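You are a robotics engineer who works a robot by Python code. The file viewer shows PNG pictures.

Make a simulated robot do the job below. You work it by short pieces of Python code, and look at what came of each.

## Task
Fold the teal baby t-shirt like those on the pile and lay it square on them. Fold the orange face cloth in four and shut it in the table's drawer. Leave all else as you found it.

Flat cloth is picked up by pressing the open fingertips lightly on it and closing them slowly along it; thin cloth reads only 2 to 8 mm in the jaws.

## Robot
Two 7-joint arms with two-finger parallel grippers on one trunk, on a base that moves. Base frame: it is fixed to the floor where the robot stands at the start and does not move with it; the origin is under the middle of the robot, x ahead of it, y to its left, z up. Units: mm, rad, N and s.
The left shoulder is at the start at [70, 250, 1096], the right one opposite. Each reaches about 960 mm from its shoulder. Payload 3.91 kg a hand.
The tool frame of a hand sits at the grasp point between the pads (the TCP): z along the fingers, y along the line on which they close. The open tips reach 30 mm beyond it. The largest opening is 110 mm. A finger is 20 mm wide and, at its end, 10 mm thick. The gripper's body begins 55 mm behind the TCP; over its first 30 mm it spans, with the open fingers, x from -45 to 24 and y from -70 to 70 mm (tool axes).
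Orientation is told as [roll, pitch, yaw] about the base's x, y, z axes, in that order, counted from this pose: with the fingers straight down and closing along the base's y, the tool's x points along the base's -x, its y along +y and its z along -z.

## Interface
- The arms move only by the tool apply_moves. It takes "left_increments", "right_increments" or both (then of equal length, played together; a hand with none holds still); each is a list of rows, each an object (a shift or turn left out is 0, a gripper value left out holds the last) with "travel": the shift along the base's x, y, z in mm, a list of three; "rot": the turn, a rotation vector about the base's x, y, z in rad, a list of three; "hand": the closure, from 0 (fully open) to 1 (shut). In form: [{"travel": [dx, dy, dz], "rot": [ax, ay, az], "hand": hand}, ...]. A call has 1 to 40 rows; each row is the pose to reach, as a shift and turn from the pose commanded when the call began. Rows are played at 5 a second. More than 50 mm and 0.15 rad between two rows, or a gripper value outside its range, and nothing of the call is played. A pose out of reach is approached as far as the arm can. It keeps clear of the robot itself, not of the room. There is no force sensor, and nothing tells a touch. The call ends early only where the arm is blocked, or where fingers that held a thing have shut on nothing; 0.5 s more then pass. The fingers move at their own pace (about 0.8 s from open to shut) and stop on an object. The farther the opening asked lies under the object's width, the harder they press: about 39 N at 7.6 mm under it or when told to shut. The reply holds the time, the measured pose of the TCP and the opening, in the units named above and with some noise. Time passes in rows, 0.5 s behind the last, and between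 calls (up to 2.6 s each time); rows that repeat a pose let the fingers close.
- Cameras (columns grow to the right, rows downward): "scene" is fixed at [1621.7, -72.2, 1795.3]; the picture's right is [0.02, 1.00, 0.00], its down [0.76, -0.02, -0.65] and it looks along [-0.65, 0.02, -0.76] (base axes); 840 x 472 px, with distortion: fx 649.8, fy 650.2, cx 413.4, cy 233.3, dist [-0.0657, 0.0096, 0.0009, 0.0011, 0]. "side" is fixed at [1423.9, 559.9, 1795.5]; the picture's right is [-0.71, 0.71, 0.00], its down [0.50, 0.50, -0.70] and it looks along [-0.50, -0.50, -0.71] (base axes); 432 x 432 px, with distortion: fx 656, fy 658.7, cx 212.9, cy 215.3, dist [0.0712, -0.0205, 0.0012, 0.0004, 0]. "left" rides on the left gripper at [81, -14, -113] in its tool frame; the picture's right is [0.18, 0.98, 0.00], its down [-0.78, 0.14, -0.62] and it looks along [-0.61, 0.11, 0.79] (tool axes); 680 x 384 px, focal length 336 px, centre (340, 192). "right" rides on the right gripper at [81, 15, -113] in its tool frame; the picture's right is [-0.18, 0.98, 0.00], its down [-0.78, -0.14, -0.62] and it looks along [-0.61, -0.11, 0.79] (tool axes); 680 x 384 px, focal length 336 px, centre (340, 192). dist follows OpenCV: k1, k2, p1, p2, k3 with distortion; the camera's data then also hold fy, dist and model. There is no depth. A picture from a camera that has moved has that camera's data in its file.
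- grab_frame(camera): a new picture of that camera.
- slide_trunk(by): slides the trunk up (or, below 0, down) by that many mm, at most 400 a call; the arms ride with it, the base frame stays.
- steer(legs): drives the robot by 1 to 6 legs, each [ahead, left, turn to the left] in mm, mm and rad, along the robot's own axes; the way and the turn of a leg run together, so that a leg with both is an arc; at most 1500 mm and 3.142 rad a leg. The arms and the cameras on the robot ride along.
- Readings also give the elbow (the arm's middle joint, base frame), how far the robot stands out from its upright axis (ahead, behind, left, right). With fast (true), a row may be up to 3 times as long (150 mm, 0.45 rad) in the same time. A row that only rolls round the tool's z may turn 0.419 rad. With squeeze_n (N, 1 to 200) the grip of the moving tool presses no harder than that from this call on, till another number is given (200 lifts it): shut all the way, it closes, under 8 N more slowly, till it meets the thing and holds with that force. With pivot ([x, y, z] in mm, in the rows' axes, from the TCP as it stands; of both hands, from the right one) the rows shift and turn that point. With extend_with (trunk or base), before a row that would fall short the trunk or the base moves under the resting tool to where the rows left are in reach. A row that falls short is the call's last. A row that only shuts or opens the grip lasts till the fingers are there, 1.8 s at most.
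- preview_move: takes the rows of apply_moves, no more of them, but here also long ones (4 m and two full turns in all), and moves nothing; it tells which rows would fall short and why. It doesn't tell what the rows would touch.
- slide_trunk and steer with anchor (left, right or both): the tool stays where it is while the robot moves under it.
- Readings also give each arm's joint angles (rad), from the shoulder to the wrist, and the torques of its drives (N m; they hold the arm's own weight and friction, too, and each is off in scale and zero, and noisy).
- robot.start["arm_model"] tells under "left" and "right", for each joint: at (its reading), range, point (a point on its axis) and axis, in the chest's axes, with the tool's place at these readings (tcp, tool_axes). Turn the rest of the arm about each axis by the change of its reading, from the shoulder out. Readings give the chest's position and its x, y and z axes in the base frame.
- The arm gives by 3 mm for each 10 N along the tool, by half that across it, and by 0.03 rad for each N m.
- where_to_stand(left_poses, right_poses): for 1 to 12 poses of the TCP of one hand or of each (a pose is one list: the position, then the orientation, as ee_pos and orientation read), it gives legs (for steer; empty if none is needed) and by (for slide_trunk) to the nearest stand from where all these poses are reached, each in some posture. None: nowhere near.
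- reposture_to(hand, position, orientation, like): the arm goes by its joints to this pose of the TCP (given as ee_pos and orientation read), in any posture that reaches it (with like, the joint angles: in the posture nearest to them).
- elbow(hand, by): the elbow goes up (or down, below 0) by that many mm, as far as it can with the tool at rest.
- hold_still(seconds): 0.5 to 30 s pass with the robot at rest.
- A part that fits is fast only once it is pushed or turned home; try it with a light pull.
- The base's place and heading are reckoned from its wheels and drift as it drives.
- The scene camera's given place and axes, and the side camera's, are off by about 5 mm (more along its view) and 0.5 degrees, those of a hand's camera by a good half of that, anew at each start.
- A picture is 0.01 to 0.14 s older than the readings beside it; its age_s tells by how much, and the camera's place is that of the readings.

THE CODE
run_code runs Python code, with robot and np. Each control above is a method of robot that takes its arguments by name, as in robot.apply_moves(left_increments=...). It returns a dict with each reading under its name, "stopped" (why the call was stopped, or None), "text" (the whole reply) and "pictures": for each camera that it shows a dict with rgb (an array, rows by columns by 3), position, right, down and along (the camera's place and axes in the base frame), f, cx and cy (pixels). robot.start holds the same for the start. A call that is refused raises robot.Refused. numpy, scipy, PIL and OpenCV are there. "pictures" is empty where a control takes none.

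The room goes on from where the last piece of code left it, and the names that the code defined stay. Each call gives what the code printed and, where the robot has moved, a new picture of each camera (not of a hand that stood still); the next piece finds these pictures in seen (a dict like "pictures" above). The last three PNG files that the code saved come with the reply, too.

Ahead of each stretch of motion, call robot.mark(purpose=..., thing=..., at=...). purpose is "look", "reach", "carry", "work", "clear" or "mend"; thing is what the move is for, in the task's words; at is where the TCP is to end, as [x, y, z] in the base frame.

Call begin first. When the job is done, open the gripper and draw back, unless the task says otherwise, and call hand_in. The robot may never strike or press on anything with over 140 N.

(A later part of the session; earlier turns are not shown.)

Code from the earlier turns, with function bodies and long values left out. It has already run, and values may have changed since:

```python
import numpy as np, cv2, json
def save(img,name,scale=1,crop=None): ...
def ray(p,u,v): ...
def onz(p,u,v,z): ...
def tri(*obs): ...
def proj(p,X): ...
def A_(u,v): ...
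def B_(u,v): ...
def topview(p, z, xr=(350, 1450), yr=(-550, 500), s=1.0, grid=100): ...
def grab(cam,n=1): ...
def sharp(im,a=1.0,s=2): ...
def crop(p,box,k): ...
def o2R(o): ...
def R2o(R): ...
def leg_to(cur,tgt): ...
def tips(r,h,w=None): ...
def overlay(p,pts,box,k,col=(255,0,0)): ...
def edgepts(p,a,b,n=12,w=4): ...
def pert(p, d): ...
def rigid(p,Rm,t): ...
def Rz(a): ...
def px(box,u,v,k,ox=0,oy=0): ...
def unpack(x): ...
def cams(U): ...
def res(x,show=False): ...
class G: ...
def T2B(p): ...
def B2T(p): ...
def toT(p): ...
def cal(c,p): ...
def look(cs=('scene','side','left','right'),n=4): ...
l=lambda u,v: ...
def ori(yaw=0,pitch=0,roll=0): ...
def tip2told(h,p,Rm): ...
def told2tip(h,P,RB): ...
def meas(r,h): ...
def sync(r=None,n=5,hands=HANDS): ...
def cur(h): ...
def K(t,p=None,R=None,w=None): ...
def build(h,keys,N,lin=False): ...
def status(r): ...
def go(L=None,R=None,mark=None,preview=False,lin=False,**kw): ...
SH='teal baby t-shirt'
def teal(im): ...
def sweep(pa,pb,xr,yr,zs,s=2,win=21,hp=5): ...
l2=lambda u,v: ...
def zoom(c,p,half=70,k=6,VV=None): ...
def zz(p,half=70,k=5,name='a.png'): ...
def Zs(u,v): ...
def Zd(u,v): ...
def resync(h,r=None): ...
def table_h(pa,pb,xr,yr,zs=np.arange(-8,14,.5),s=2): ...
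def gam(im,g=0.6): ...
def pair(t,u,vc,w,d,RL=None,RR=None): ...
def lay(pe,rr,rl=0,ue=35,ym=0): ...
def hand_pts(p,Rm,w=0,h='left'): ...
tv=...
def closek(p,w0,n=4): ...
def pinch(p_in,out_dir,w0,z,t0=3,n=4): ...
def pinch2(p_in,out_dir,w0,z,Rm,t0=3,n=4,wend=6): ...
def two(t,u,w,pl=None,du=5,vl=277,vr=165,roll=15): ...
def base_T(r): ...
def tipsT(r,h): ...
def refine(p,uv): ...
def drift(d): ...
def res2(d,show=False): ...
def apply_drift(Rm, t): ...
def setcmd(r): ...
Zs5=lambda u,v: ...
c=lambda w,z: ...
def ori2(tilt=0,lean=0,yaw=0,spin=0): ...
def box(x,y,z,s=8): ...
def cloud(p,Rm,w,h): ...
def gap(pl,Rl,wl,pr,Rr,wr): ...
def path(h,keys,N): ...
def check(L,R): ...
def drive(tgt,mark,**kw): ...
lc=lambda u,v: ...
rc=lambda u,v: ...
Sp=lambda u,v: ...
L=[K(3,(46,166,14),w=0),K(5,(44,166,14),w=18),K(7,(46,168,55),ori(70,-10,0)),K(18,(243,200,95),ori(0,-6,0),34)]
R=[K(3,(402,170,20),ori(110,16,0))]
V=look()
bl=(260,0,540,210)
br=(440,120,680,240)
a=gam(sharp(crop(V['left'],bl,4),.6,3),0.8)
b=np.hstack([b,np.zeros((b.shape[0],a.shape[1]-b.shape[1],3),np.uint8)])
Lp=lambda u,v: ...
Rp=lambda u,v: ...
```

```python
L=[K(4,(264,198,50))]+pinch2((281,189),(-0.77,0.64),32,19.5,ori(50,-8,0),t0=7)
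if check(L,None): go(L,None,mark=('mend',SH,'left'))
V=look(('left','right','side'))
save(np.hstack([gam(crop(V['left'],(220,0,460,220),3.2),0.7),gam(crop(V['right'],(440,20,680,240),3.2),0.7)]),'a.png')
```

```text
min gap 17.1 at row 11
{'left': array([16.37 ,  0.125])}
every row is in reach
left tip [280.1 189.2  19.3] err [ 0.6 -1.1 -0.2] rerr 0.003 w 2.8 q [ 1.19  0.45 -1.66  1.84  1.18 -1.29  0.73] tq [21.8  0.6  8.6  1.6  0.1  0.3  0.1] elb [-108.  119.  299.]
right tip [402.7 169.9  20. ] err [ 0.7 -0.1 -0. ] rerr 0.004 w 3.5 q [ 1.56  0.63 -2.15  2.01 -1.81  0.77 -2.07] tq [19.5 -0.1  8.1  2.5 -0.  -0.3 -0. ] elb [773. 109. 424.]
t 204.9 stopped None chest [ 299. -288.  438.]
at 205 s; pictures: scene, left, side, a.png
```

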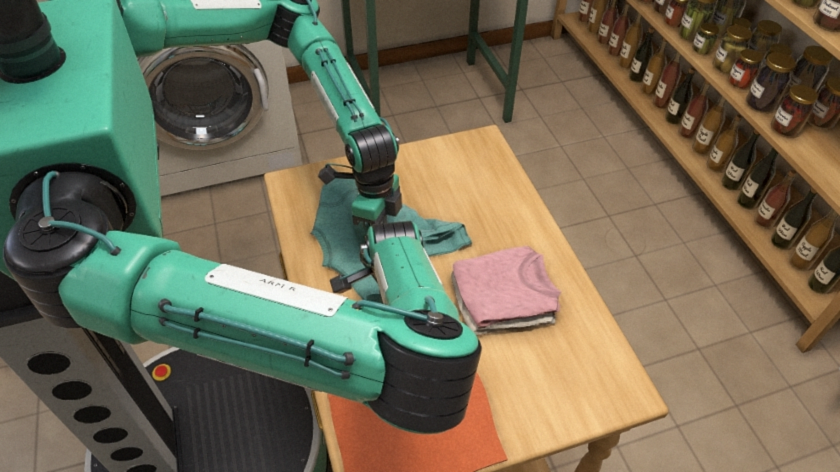

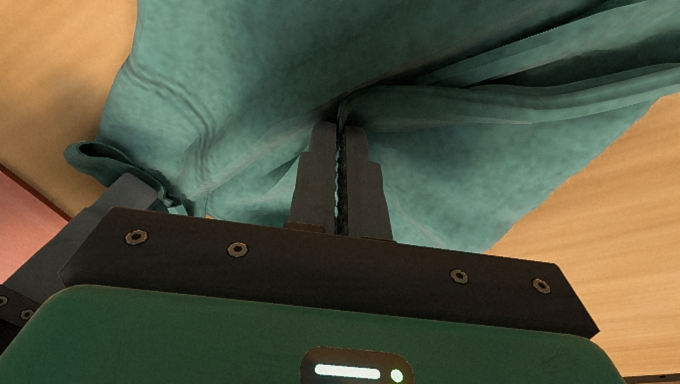

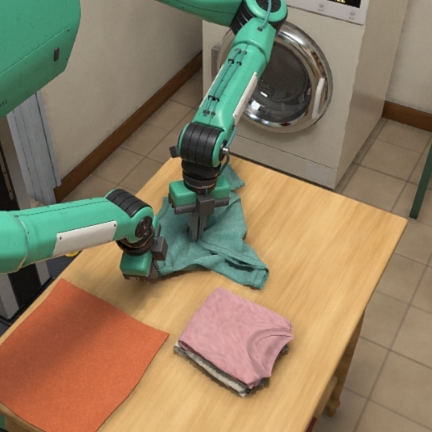

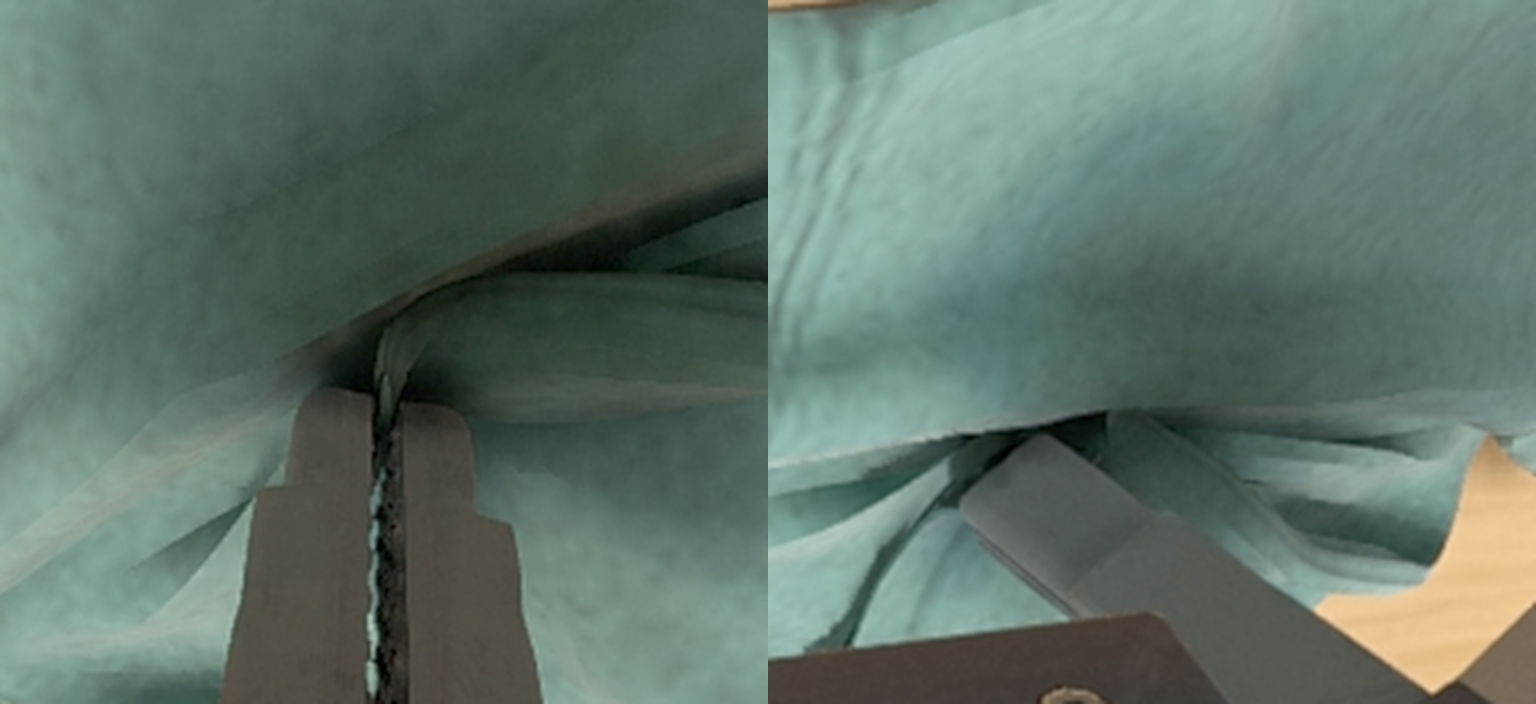

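```python
L=[K(3,(262,212,72)),K(7,(198,292,128)),K(11,(135,368,85)),K(14,(115,392,24),ori(10,-5,0))]
R=[K(12,(402,170,20)),K(14,(404,170,14),w=0),K(16,(408,171,14),w=24),K(18,(412,176,60),ori(110,16,0)),K(26,(352,330,95),ori(60,10,0),36)]
if check(L,R): go(L,R,mark=('mend',SH,'left'))
V=look()
zz((240,260,10),half=100,k=3.8,name='b.png')
```

```text
min gap 19.6 at row 1
{'left': array([32.74,  0.05]), 'right': array([30.283,  0.11 ])}
every row is in reach
left tip [114.8 391.4  23.7] err [-0.2 -0.6 -0.3] rerr 0.005 w 2.5 q [ 1.29  0.54 -1.61  1.29  1.45 -1.27 -0.63] tq [26.7  1.   8.4 -0.2  0.   0.1  0.2] elb [-139.  117.  335.]
right tip [352.9 330.1  94.8] err [ 0.9  0.1 -0.2] rerr 0.004 w 36.6 q [ 1.66  0.39 -2.01  1.53 -1.38  1.01 -1.56] tq [24.6  0.2  9.6 -0.4  0.1 -0.1 -0.1] elb [685. 153. 458.]
t 211.3 stopped None chest [ 299. -287.  433.]
at 211 s; pictures: scene, right, left, side, b.png
```

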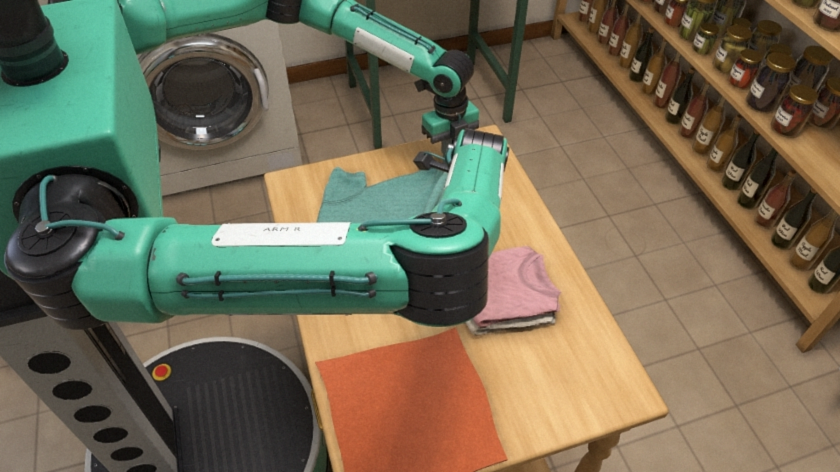

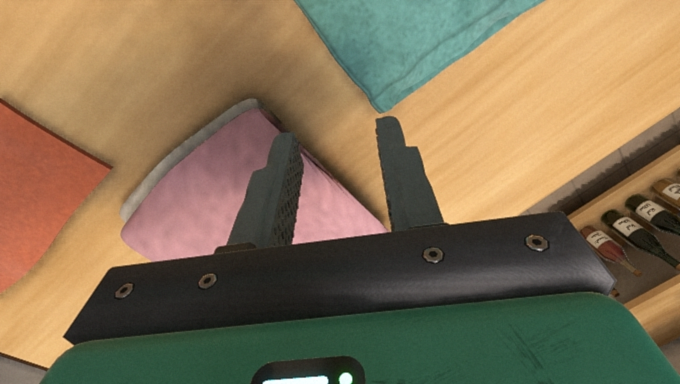

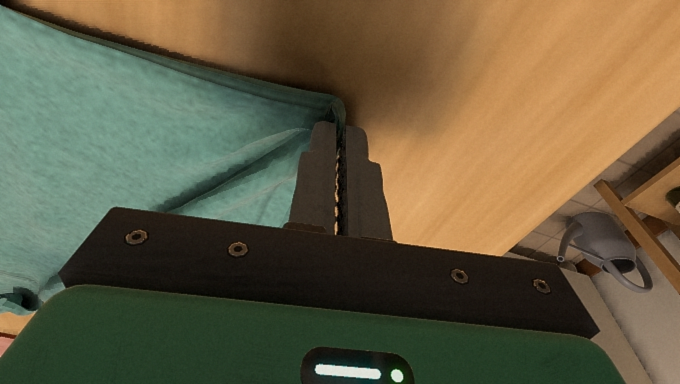

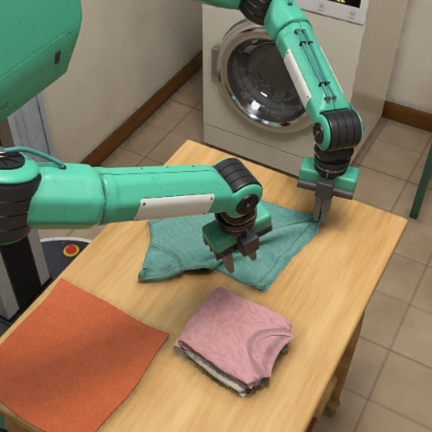

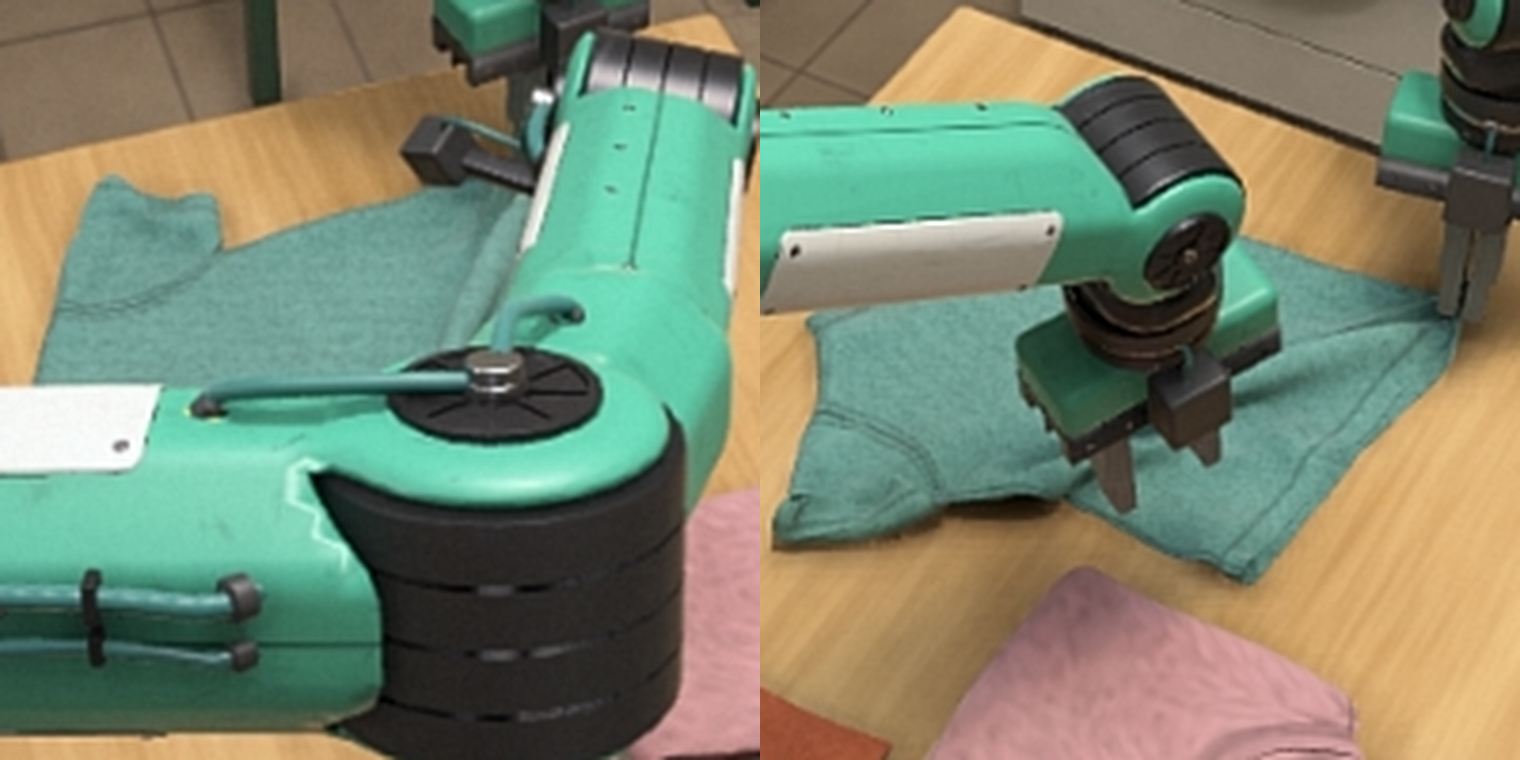

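```python
br=(280,0,560,160)
save(gam(sharp(crop(V['right'],br,4),.6,3),0.8),'a.png')
for q in [(380,112),(300,8),(540,4),(460,60)]: print(q,onz(V['right'],*q,7).round(1))
print(tri((V['right'],380,112),Zd(1250,582)))
tv(('scene','side'),z=8,xr=(0,460),yr=(0,480),s=1.6,name='c.png')
```

```text
(380, 112) [330.7 369.5   7. ]
(300, 8) [327.6 282.7   7. ]
(540, 4) [206.7 385.7   7. ]
(460, 60) [266.2 379.2   7. ]
(array([330.5, 369.7,   6.9]), [0.3, 0.3])
at 211 s; pictures: a.png, c.png
```

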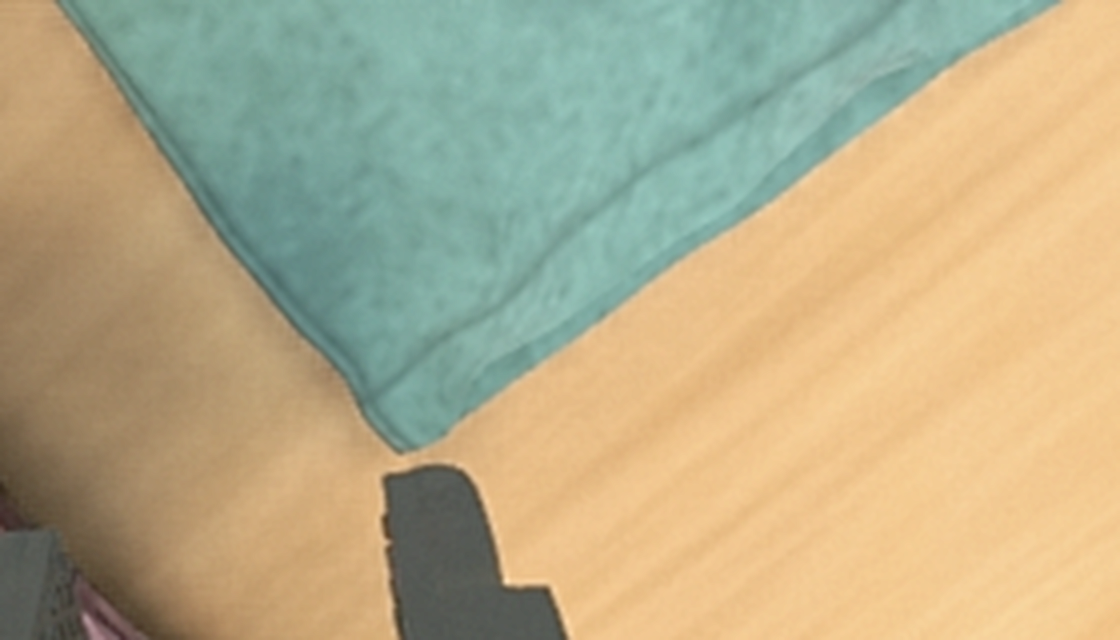

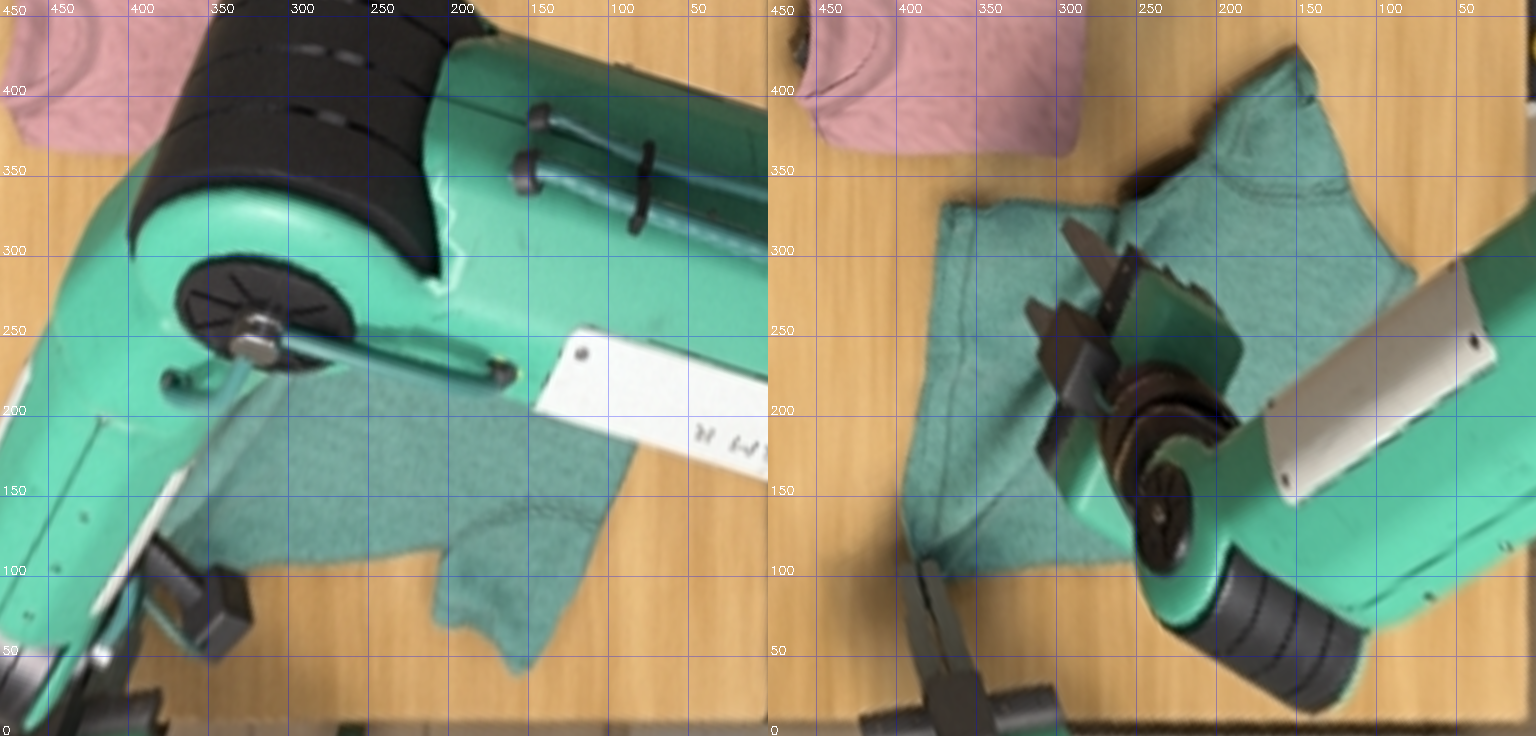

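```python
R=[K(3,(335,352,50))]+pinch2((309,357),(1,0),40,4,ori(90,0,0),t0=6)
if check(None,R): go(None,R,mark=('mend',SH,'right'))
if G.r['right_width']>1.5:
    L=[K(2,(115,392,24)),K(10,(112,428,20),ori(0,-5,0))]
    R=[K(2,(314,362,20)),K(6,(328,402,22)),K(10,(333,426,18))]
    if check(L,R): go(L,R,mark=('mend',SH,'right'))
V=look()
zz((240,260,10),half=100,k=3.8,name='b.png')
```

```text
min gap 82.2 at row 10
{'right': array([22.432,  0.092])}
every row is in reach
left tip [114.8 391.   23.8] err [-0.2 -1.  -0.2] rerr 0.005 w 2.5 q [ 1.29  0.54 -1.61  1.29  1.45 -1.27 -0.63] tq [27.8  1.9  9.1  0.8  0.  -0.   0.3] elb [-139.  117.  335.]
right tip [312.1 357.2   8.1] err [1.1 0.2 4.1] rerr 0.005 w 2.8 q [ 1.51  0.14 -2.05  1.22 -1.46  1.09 -2.07] tq [20.9 -2.   5.8  0.9  0.2 -0.3  0. ] elb [588. 174. 400.]
t 213.7 stopped None chest [ 298. -288.  433.]
min gap 83.4 at row 1
{'left': array([6.673, 0.017]), 'right': array([12.78,  0.  ])}
every row is in reach
left tip [112.8 427.3  20.4] err [ 0.8 -0.7  0.4] rerr 0.004 w 2.5 q [ 1.29  0.46 -1.58  1.12  1.47 -1.28 -0.91] tq [28.9  1.   8.   0.6 -0.  -0.1  0.2] elb [-112.  130.  331.]
right tip [333.9 425.4  18.3] err [ 0.9 -0.6  0.3] rerr 0.004 w 2.8 q [ 1.47  0.1  -1.99  0.94 -1.4   1.16 -2.31] tq [28.3  0.2  7.2 -1.2 -0.   0.1 -0. ] elb [570. 174. 385.]
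t 216.7 stopped None chest [ 298. -287.  432.]
at 217 s; pictures: scene, right, left, side, b.png
```

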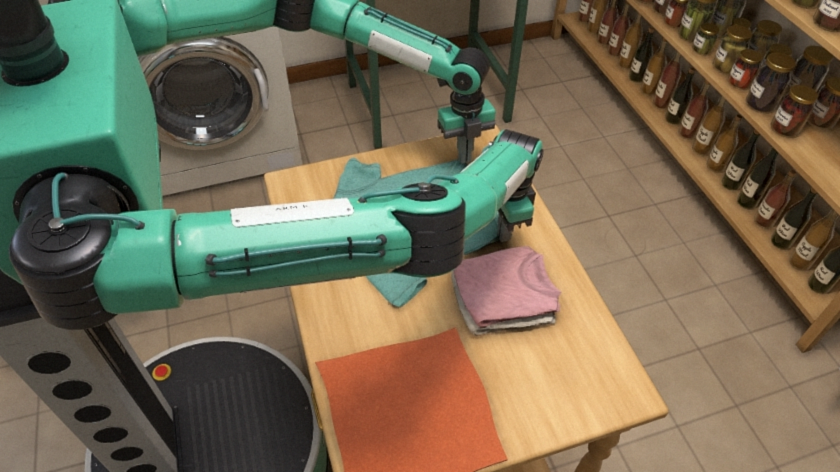

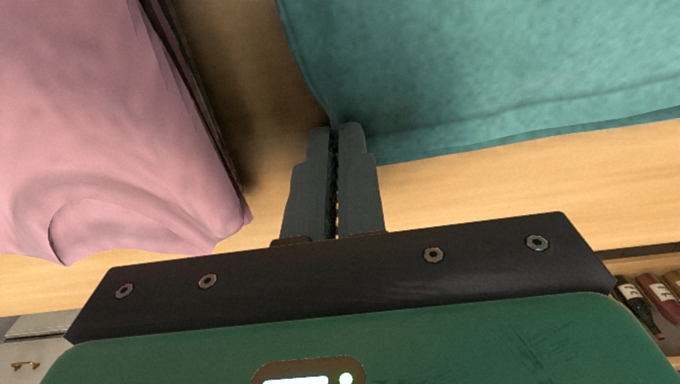

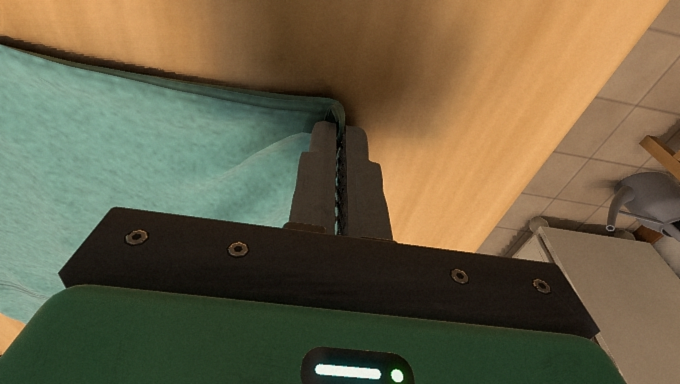

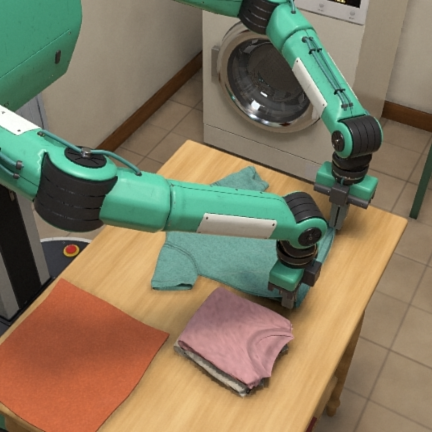

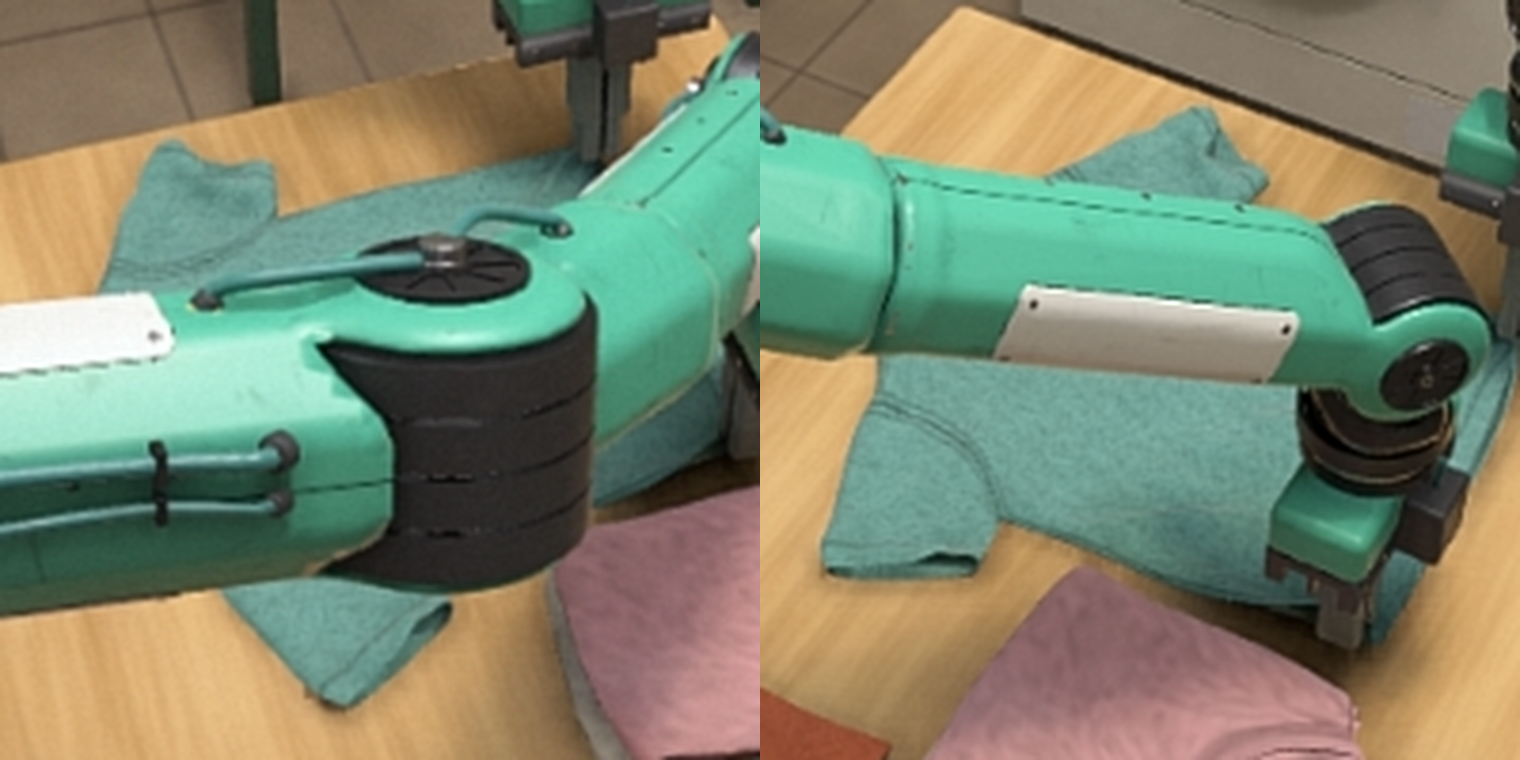

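```python
tv(('scene','side'),z=8,xr=(0,480),yr=(40,500),s=1.6,name='c.png')
for n,a,b in [('Rcuff top',(343,706),(826,572)),('Rcuff under',(452,603),(976,572)),('Lcuff top',(170,142),(1198,108)),('Lcuff under',(272,166),(1267,182))]:
    print(n,tri(Zs(*a),Zd(*b)))
print('Larmpit',onz(*Zs(277,216),7).round(1),'Rarmpit',onz(*Zd(1000,518),7).round(1),'Rshoulder',onz(*Zd(872,400),7).round(1),'Lshoulder',onz(*Zs(110,265),7).round(1))
for q in [(380,165),(520,140),(678,117),(280,4),(300,70)]: print(q,onz(V['right'],*q,9).round(1))
for q in [(2,42),(150,72),(335,100)]: print(q,onz(V['left'],*q,9).round(1))
```

```text
Rcuff top (array([429.9, 181.2,   7. ]), [0.4, 0.4])
Rcuff under (array([393.6, 248.7,  12.2]), [2.4, 2.4])
Lcuff top (array([ 46.4, 192.6,  30.5]), [0.3, 0.3])
Lcuff under (array([ 62.9, 247.6,  10.2]), [0.7, 0.7])
Larmpit [ 99.  240.2   7. ] Rarmpit [356.9 239.7   7. ] Rshoulder [320.5 138.3   7. ] Lshoulder [108.  141.1   7. ]
(380, 165) [315.1 448.1   9. ]
(520, 140) [243.9 445.8   9. ]
(678, 117) [171.  446.6   9. ]
(280, 4) [345.5 365.3   9. ]
(300, 70) [344.3 391.6   9. ]
(2, 42) [ 98.4 279.4   9. ]
(150, 72) [100.  338.9   9. ]
(335, 100) [ 97.3 423.    9. ]
at 217 s; pictures: c.png
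```

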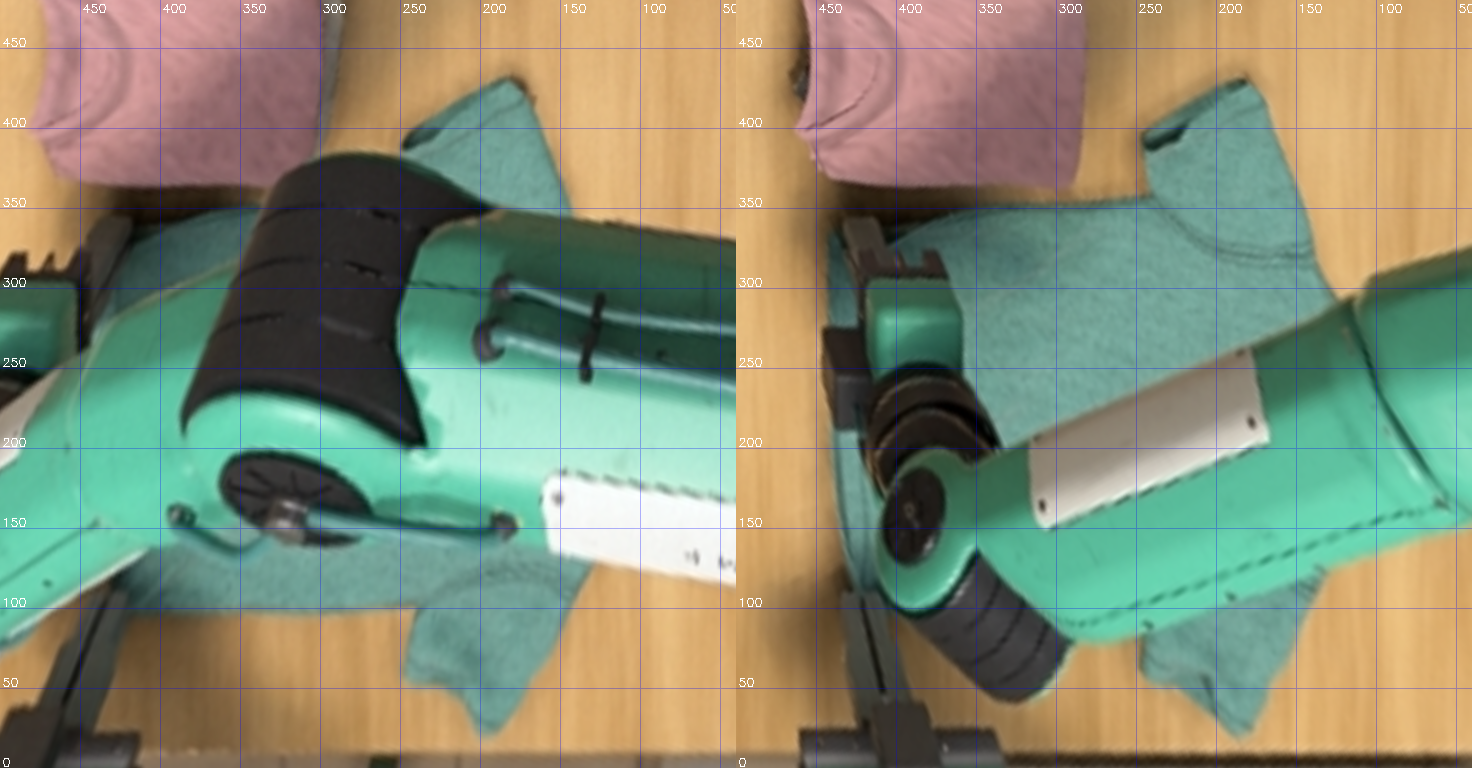

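```python
L=[K(2,(112,429,13),w=0),K(4,(112,433,13),w=16),K(6,(112,446,22)),K(8,(125,430,70),ori(5,-5,0)),K(15,(270,250,90)),K(23,(408,214,55),ori(118,-8,8),40)]
R=[K(3,(333,426,15))]
ok=check(L,R)
```

```text
min gap 42.2 at row 16
{'left': array([41.49 ,  0.131]), 'right': array([1.444, 0.   ])}
every row is in reach
at 217 s; pictures: scene, side
```

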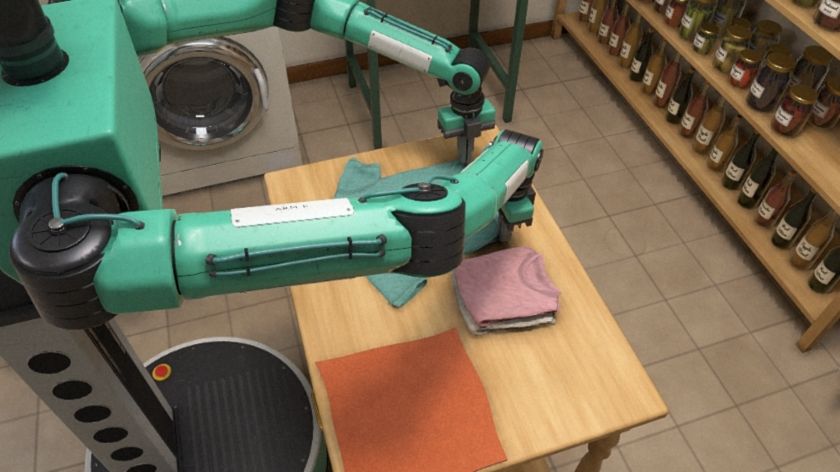

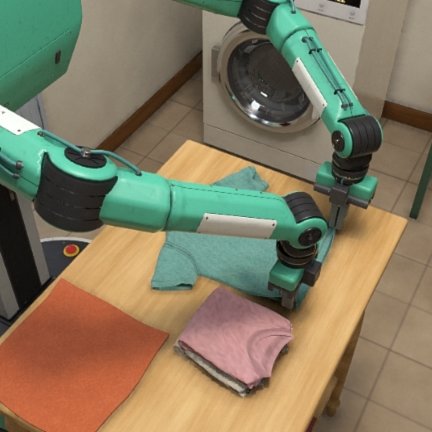

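```python
go(L,R,mark=('reach',SH,'left'))
V=look()
save(np.vstack([V['left']['rgb'],V['right']['rgb']]),'a.png')
```

```text
left tip [409.1 212.3  55.7] err [ 1.1 -1.7  0.7] rerr 0.004 w 38.4 q [ 1.16  0.14 -1.53  1.68  1.03 -1.44  2.01] tq [23.  -1.1  8.8  2.1 -0.1  0.4  0.2] elb [ 12. 143. 273.]
right tip [334.3 425.9  14.6] err [ 1.3 -0.1 -0.4] rerr 0.005 w 2.8 q [ 1.47  0.09 -2.01  0.93 -1.38  1.15 -2.32] tq [27.8 -0.7  7.  -1.3 -0.   0.   0. ] elb [567. 174. 386.]
t 221.9 stopped None chest [ 299. -287.  433.]
at 222 s; pictures: scene, right, left, side, a.png
```

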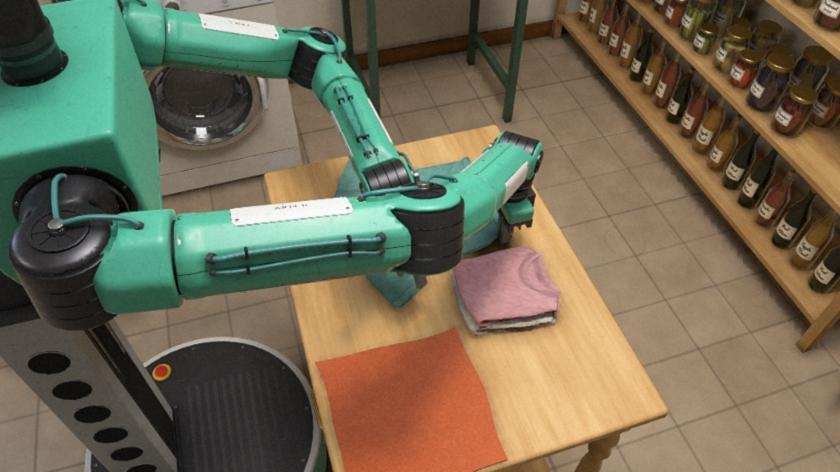

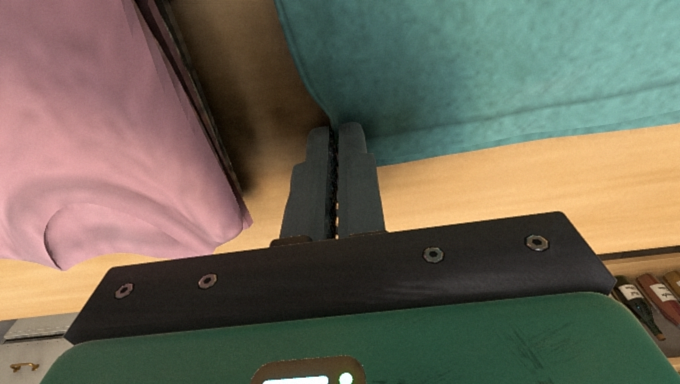

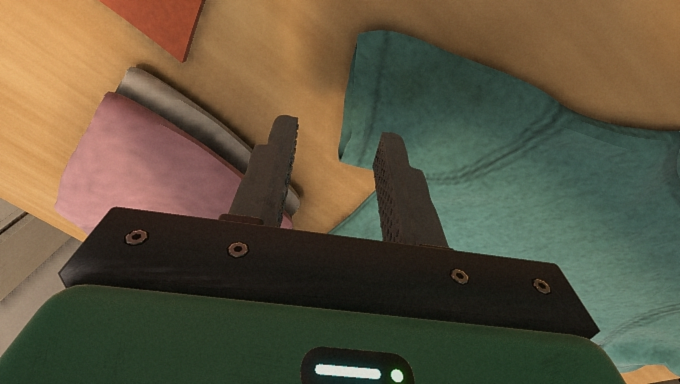

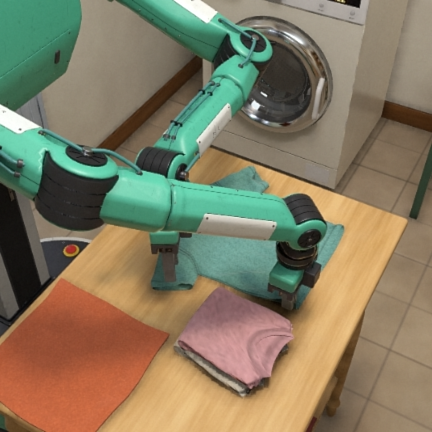

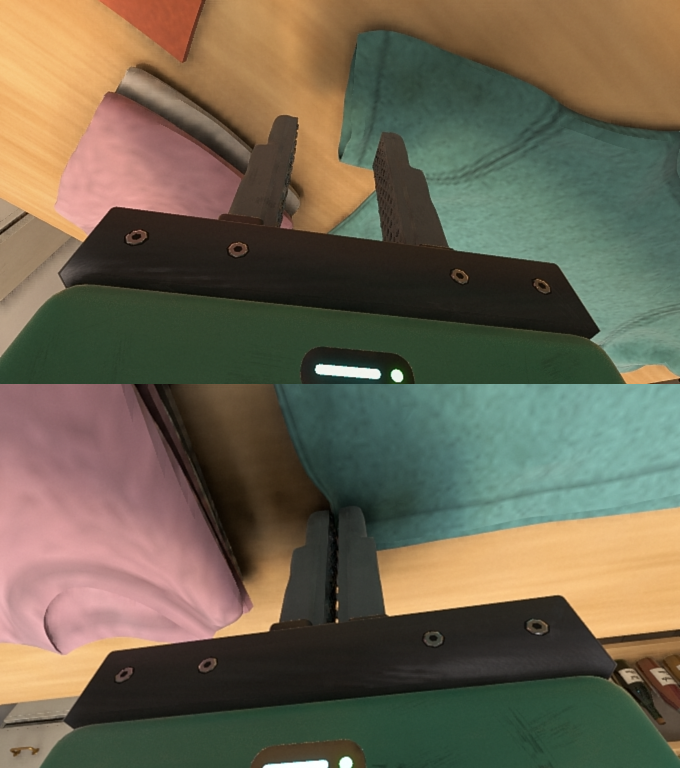

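```python
a=onz(V['left'],358,35,8);b=onz(V['left'],338,160,8);print(a.round(1),b.round(1),onz(V['left'],563,105,7).round(1),onz(V['left'],678,130,7).round(1))
m=(a+b)/2;d=(b-a)[:2];d/=np.linalg.norm(d);n=np.array([d[1],-d[0]]);print(m,n)
pin=m[:2]-22*n-3*d
L=pinch2(pin,n,40,4.5,ori(118,-1,0),t0=4)
if check(L,None): go(L,None,mark=('reach',SH,'left'))
print(pin)
```

```text
[429.8 182.4   8. ] [389.7 251.6   8. ] [323.9 137.7   7. ] [271.7 108.2   7. ]
[409.7586 217.0261   8.    ] [0.8649 0.502 ]
min gap 76.7 at row 4
{'left': array([17.329,  0.046])}
every row is in reach
left tip [396.3 203.6   7. ] err [ 2.4 -0.8  2.5] rerr 0.005 w 3.2 q [ 1.12  0.1  -1.57  1.53  1.12 -1.5   1.94] tq [21.  -0.6  6.9  1.6  0.1 -0.2  0.2] elb [ 31. 138. 258.]
right tip [334.5 425.7  14.7] err [ 1.5 -0.3 -0.3] rerr 0.005 w 2.8 q [ 1.48  0.09 -2.01  0.93 -1.38  1.15 -2.32] tq [28.4  0.   7.1 -1.1 -0.   0.  -0. ] elb [567. 174. 385.]
t 224.0 stopped None chest [ 299. -287.  432.]
[392.237  203.3882]
at 224 s; pictures: scene, left, side
```

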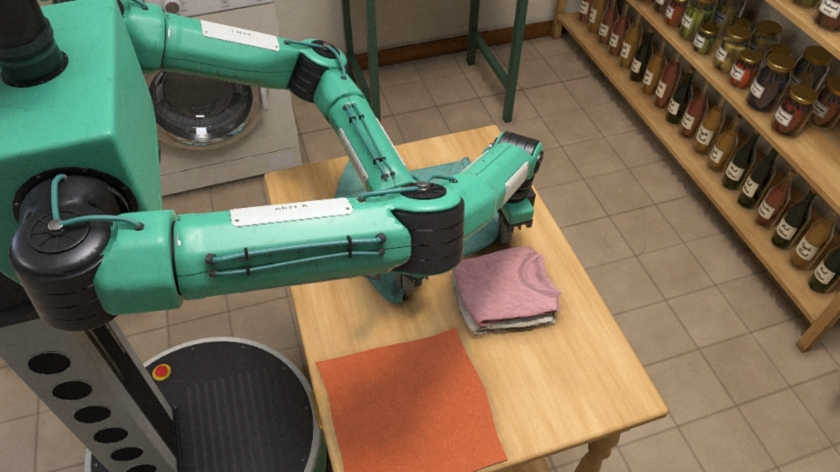

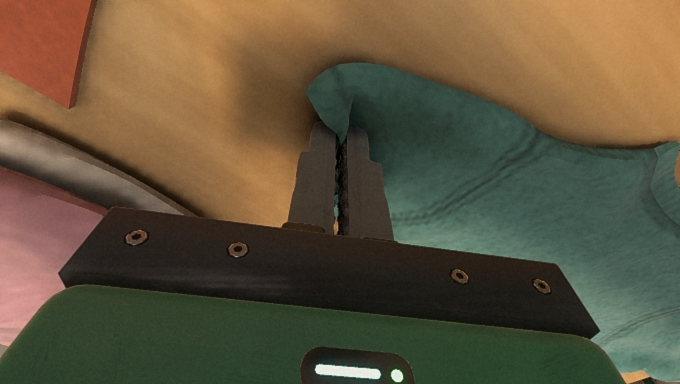

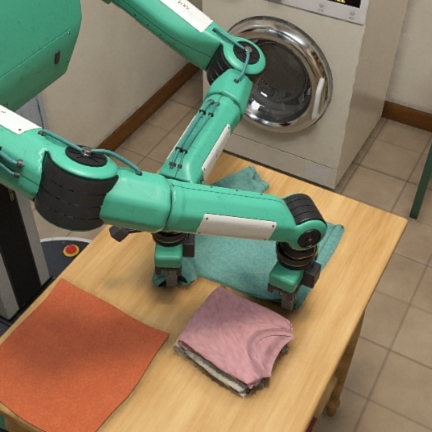

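```python
L=[K(3,(382,204,48)),K(7,(305,204,88)),K(11,(232,204,58)),K(14,(214,204,27),ori(62,-14,0))]
R=[K(3,(328,426,26)),K(7,(303,426,38)),K(11,(279,426,30)),K(14,(270,426,22),ori(90,-22,8))]
if check(L,R): go(L,R,mark=('work',SH,'left'))
V=look()
save(np.vstack([V['left']['rgb'],V['right']['rgb']]),'a.png')
zz((260,260,10),half=100,k=3.8,name='b.png')
```

```text
min gap 49.6 at row 14
{'left': array([25.797,  0.072]), 'right': array([8.742, 0.029])}
every row is in reach
left tip [214.6 203.   27.4] err [ 0.6 -1.   0.4] rerr 0.002 w 3.2 q [ 1.14  0.66 -1.57  1.92  1.23 -1.21  0.78] tq [20.7  2.7  7.8  2.2 -0.1  0.1  0.2] elb [-181.   76.  297.]
right tip [270.4 426.   22.3] err [0.4 0.  0.3] rerr 0.002 w 2.8 q [ 1.44 -0.26 -2.13  0.64 -1.58  1.38 -2.15] tq [27.4 -1.8  4.8 -2.4 -0.3  0.2  0. ] elb [433. 155. 370.]
t 227.5 stopped None chest [ 298. -287.  432.]
at 228 s; pictures: scene, right, left, side, a.png, b.png
```

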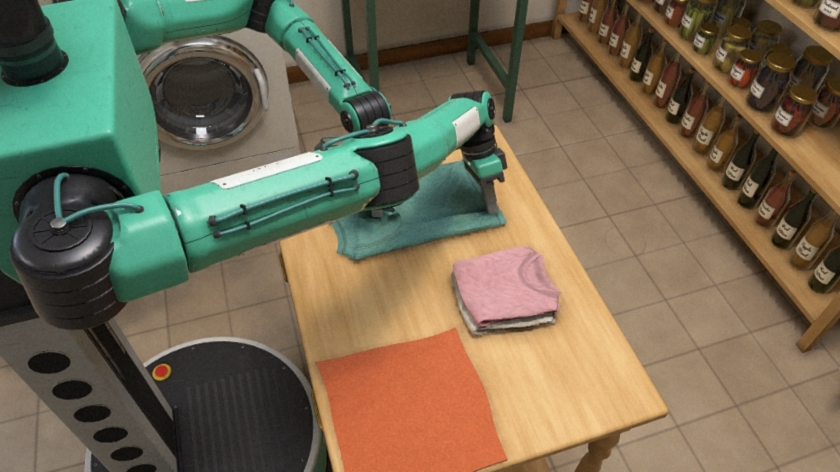

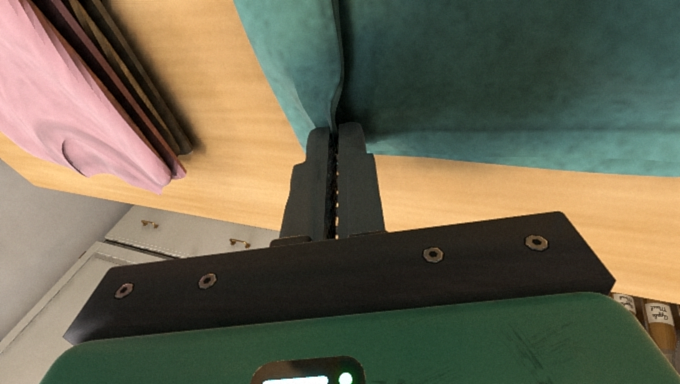

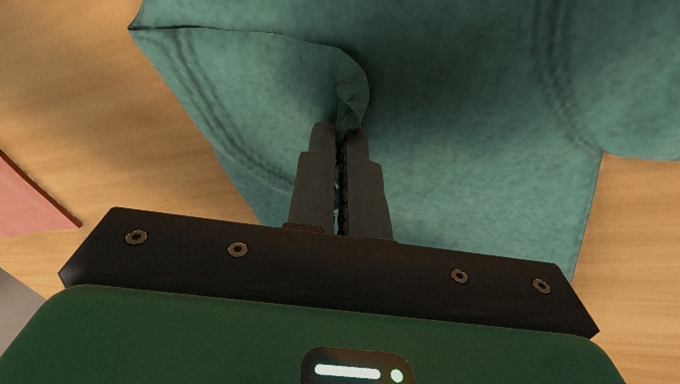

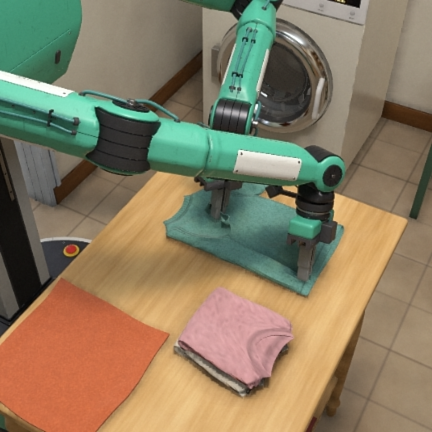

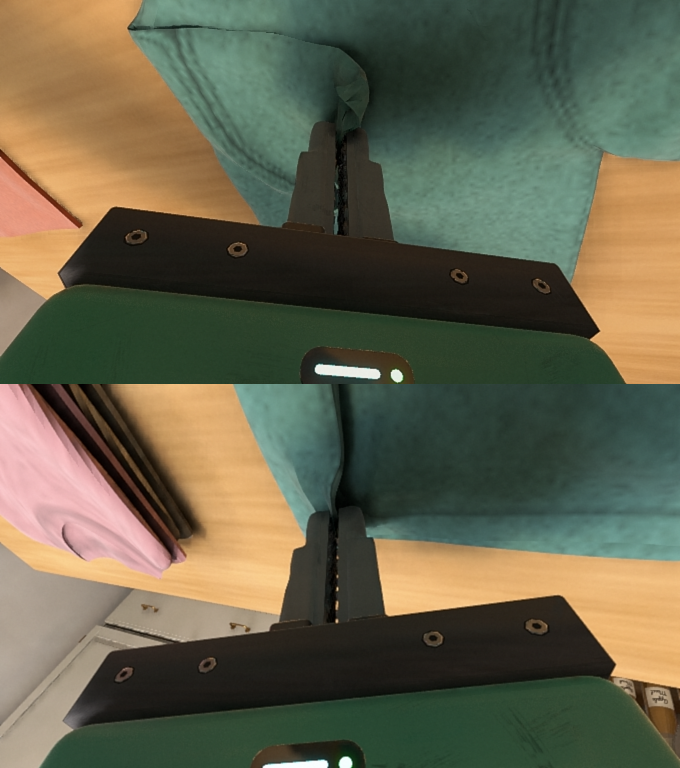

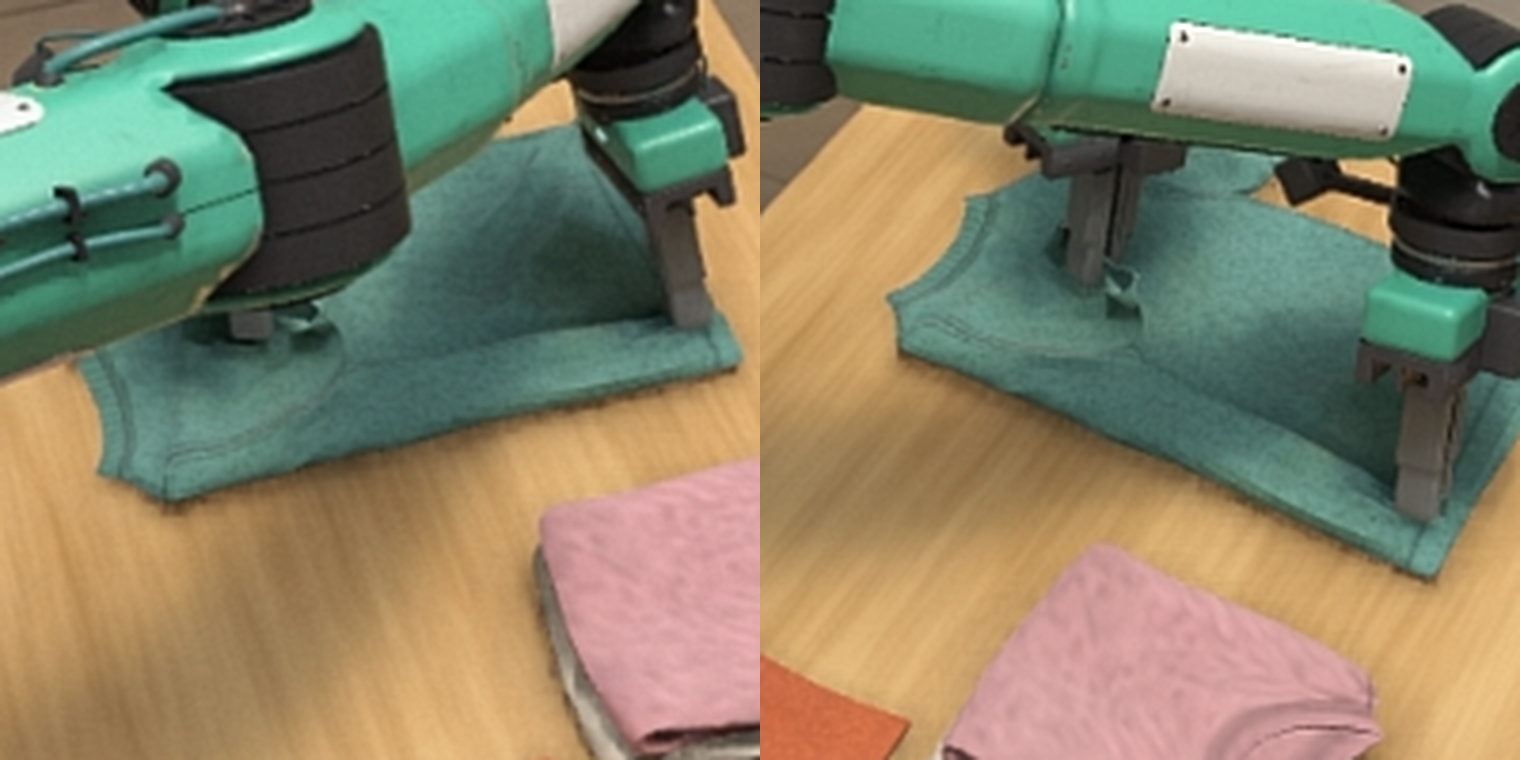

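```python
for n,a,b in [('Rneck',(100,470),(888,297)),('shoulder fold',(168,503),(900,350)),('hem fold',(740,365),(1436,575))]:
    print(n,tri(Zs(*a),Zd(*b)))
print('Lneck',onz(*Zd(968,198),8).round(1),onz(*Zs(80,360),8).round(1))
print('L armpit',onz(V['left'],601,151,7).round(1),'Lhem',onz(V['left'],574,280,7).round(1),'shfold',onz(V['left'],128,29,10).round(1))
print([onz(*Zs(*q),9).round(1) for q in [(300,470),(450,430),(600,395)]])
```

```text
Rneck (array([270.5, 104.4,   7.1]), [0.3, 0.3])
shoulder fold (array([302.2, 132.4,   8.1]), [0.1, 0.1])
hem fold (array([299.3, 446.5,   5.7]), [1.9, 1.9])
Lneck [181.9 102.1   8. ] [194.2 111.1   8. ]
L armpit [ 98.1 240.6   7. ] Lhem [ 99.1 341.7   7. ] shfold [307.3 132.3  10. ]
[array([302.6, 202.1,   9. ]), array([300.5, 283.7,   9. ]), array([301.6, 366.3,   9. ])]
at 228 s; pictures: none, as the robot has not moved
```

```python
L=[K(1,(213,204,24),w=0),K(3,(209,204,22),w=22),K(5,(192,206,28)),K(10,(135,215,75),ori(62,-2,0),40)]
R=[K(1,(270,426,21),w=0),K(3,(266,426,22),w=20),K(5,(249,425,27)),K(10,(205,420,70),ori(90,8,8),40)]
if check(L,R):
    go(L,R,mark=('clear',SH,'left'))
    drive((222,-294,1.575),('reach',SH))
V=look()
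save(np.vstack([V['left']['rgb'],V['right']['rgb']]),'a.png')
zz((220,260,10),half=100,k=3.8,name='b.png')
```

```text
min gap 49.8 at row 1
{'left': array([19.186,  0.021]), 'right': array([15.175,  0.052])}
every row is in reach
left tip [134.7 213.9  75.1] err [-0.3 -1.1  0.1] rerr 0.003 w 40.2 q [ 1.27  0.75 -1.58  1.96  1.3  -1.42  0.74] tq [20.6  1.7  8.6  0.4  0.  -0.   0.2] elb [-209.   70.  344.]
right tip [204.9 420.   69.9] err [-0.1 -0.  -0.1] rerr 0.002 w 40.5 q [ 1.5  -0.03 -1.9   0.97 -1.49  1.07 -2.14] tq [27.   0.1  8.  -0.4 -0.  -0.2 -0. ] elb [519. 175. 400.]
t 230.3 stopped None chest [ 298. -288.  434.]
left tip [ 58.3 214.1  75.6] err [0. 0. 0.] rerr 0.0 w 40.2 q [ 1.27  0.75 -1.58  1.96  1.3  -1.42  0.74] tq [21.3  2.   9.2  1.2  0.1 -0.2  0.2] elb [-285.   70.  344.]
right tip [128.2 420.4  70. ] err [0. 0. 0.] rerr 0.0 w 40.5 q [ 1.5  -0.03 -1.9   0.98 -1.49  1.07 -2.14] tq [27.5 -0.7  7.9 -0.8 -0.  -0.2 -0. ] elb [441. 175. 400.]
t 231.9 stopped None chest [ 222. -287.  433.]
base [ 225.4224 -289.7929    1.5732] None
at 232 s; pictures: scene, right, left, side, a.png, b.png
```

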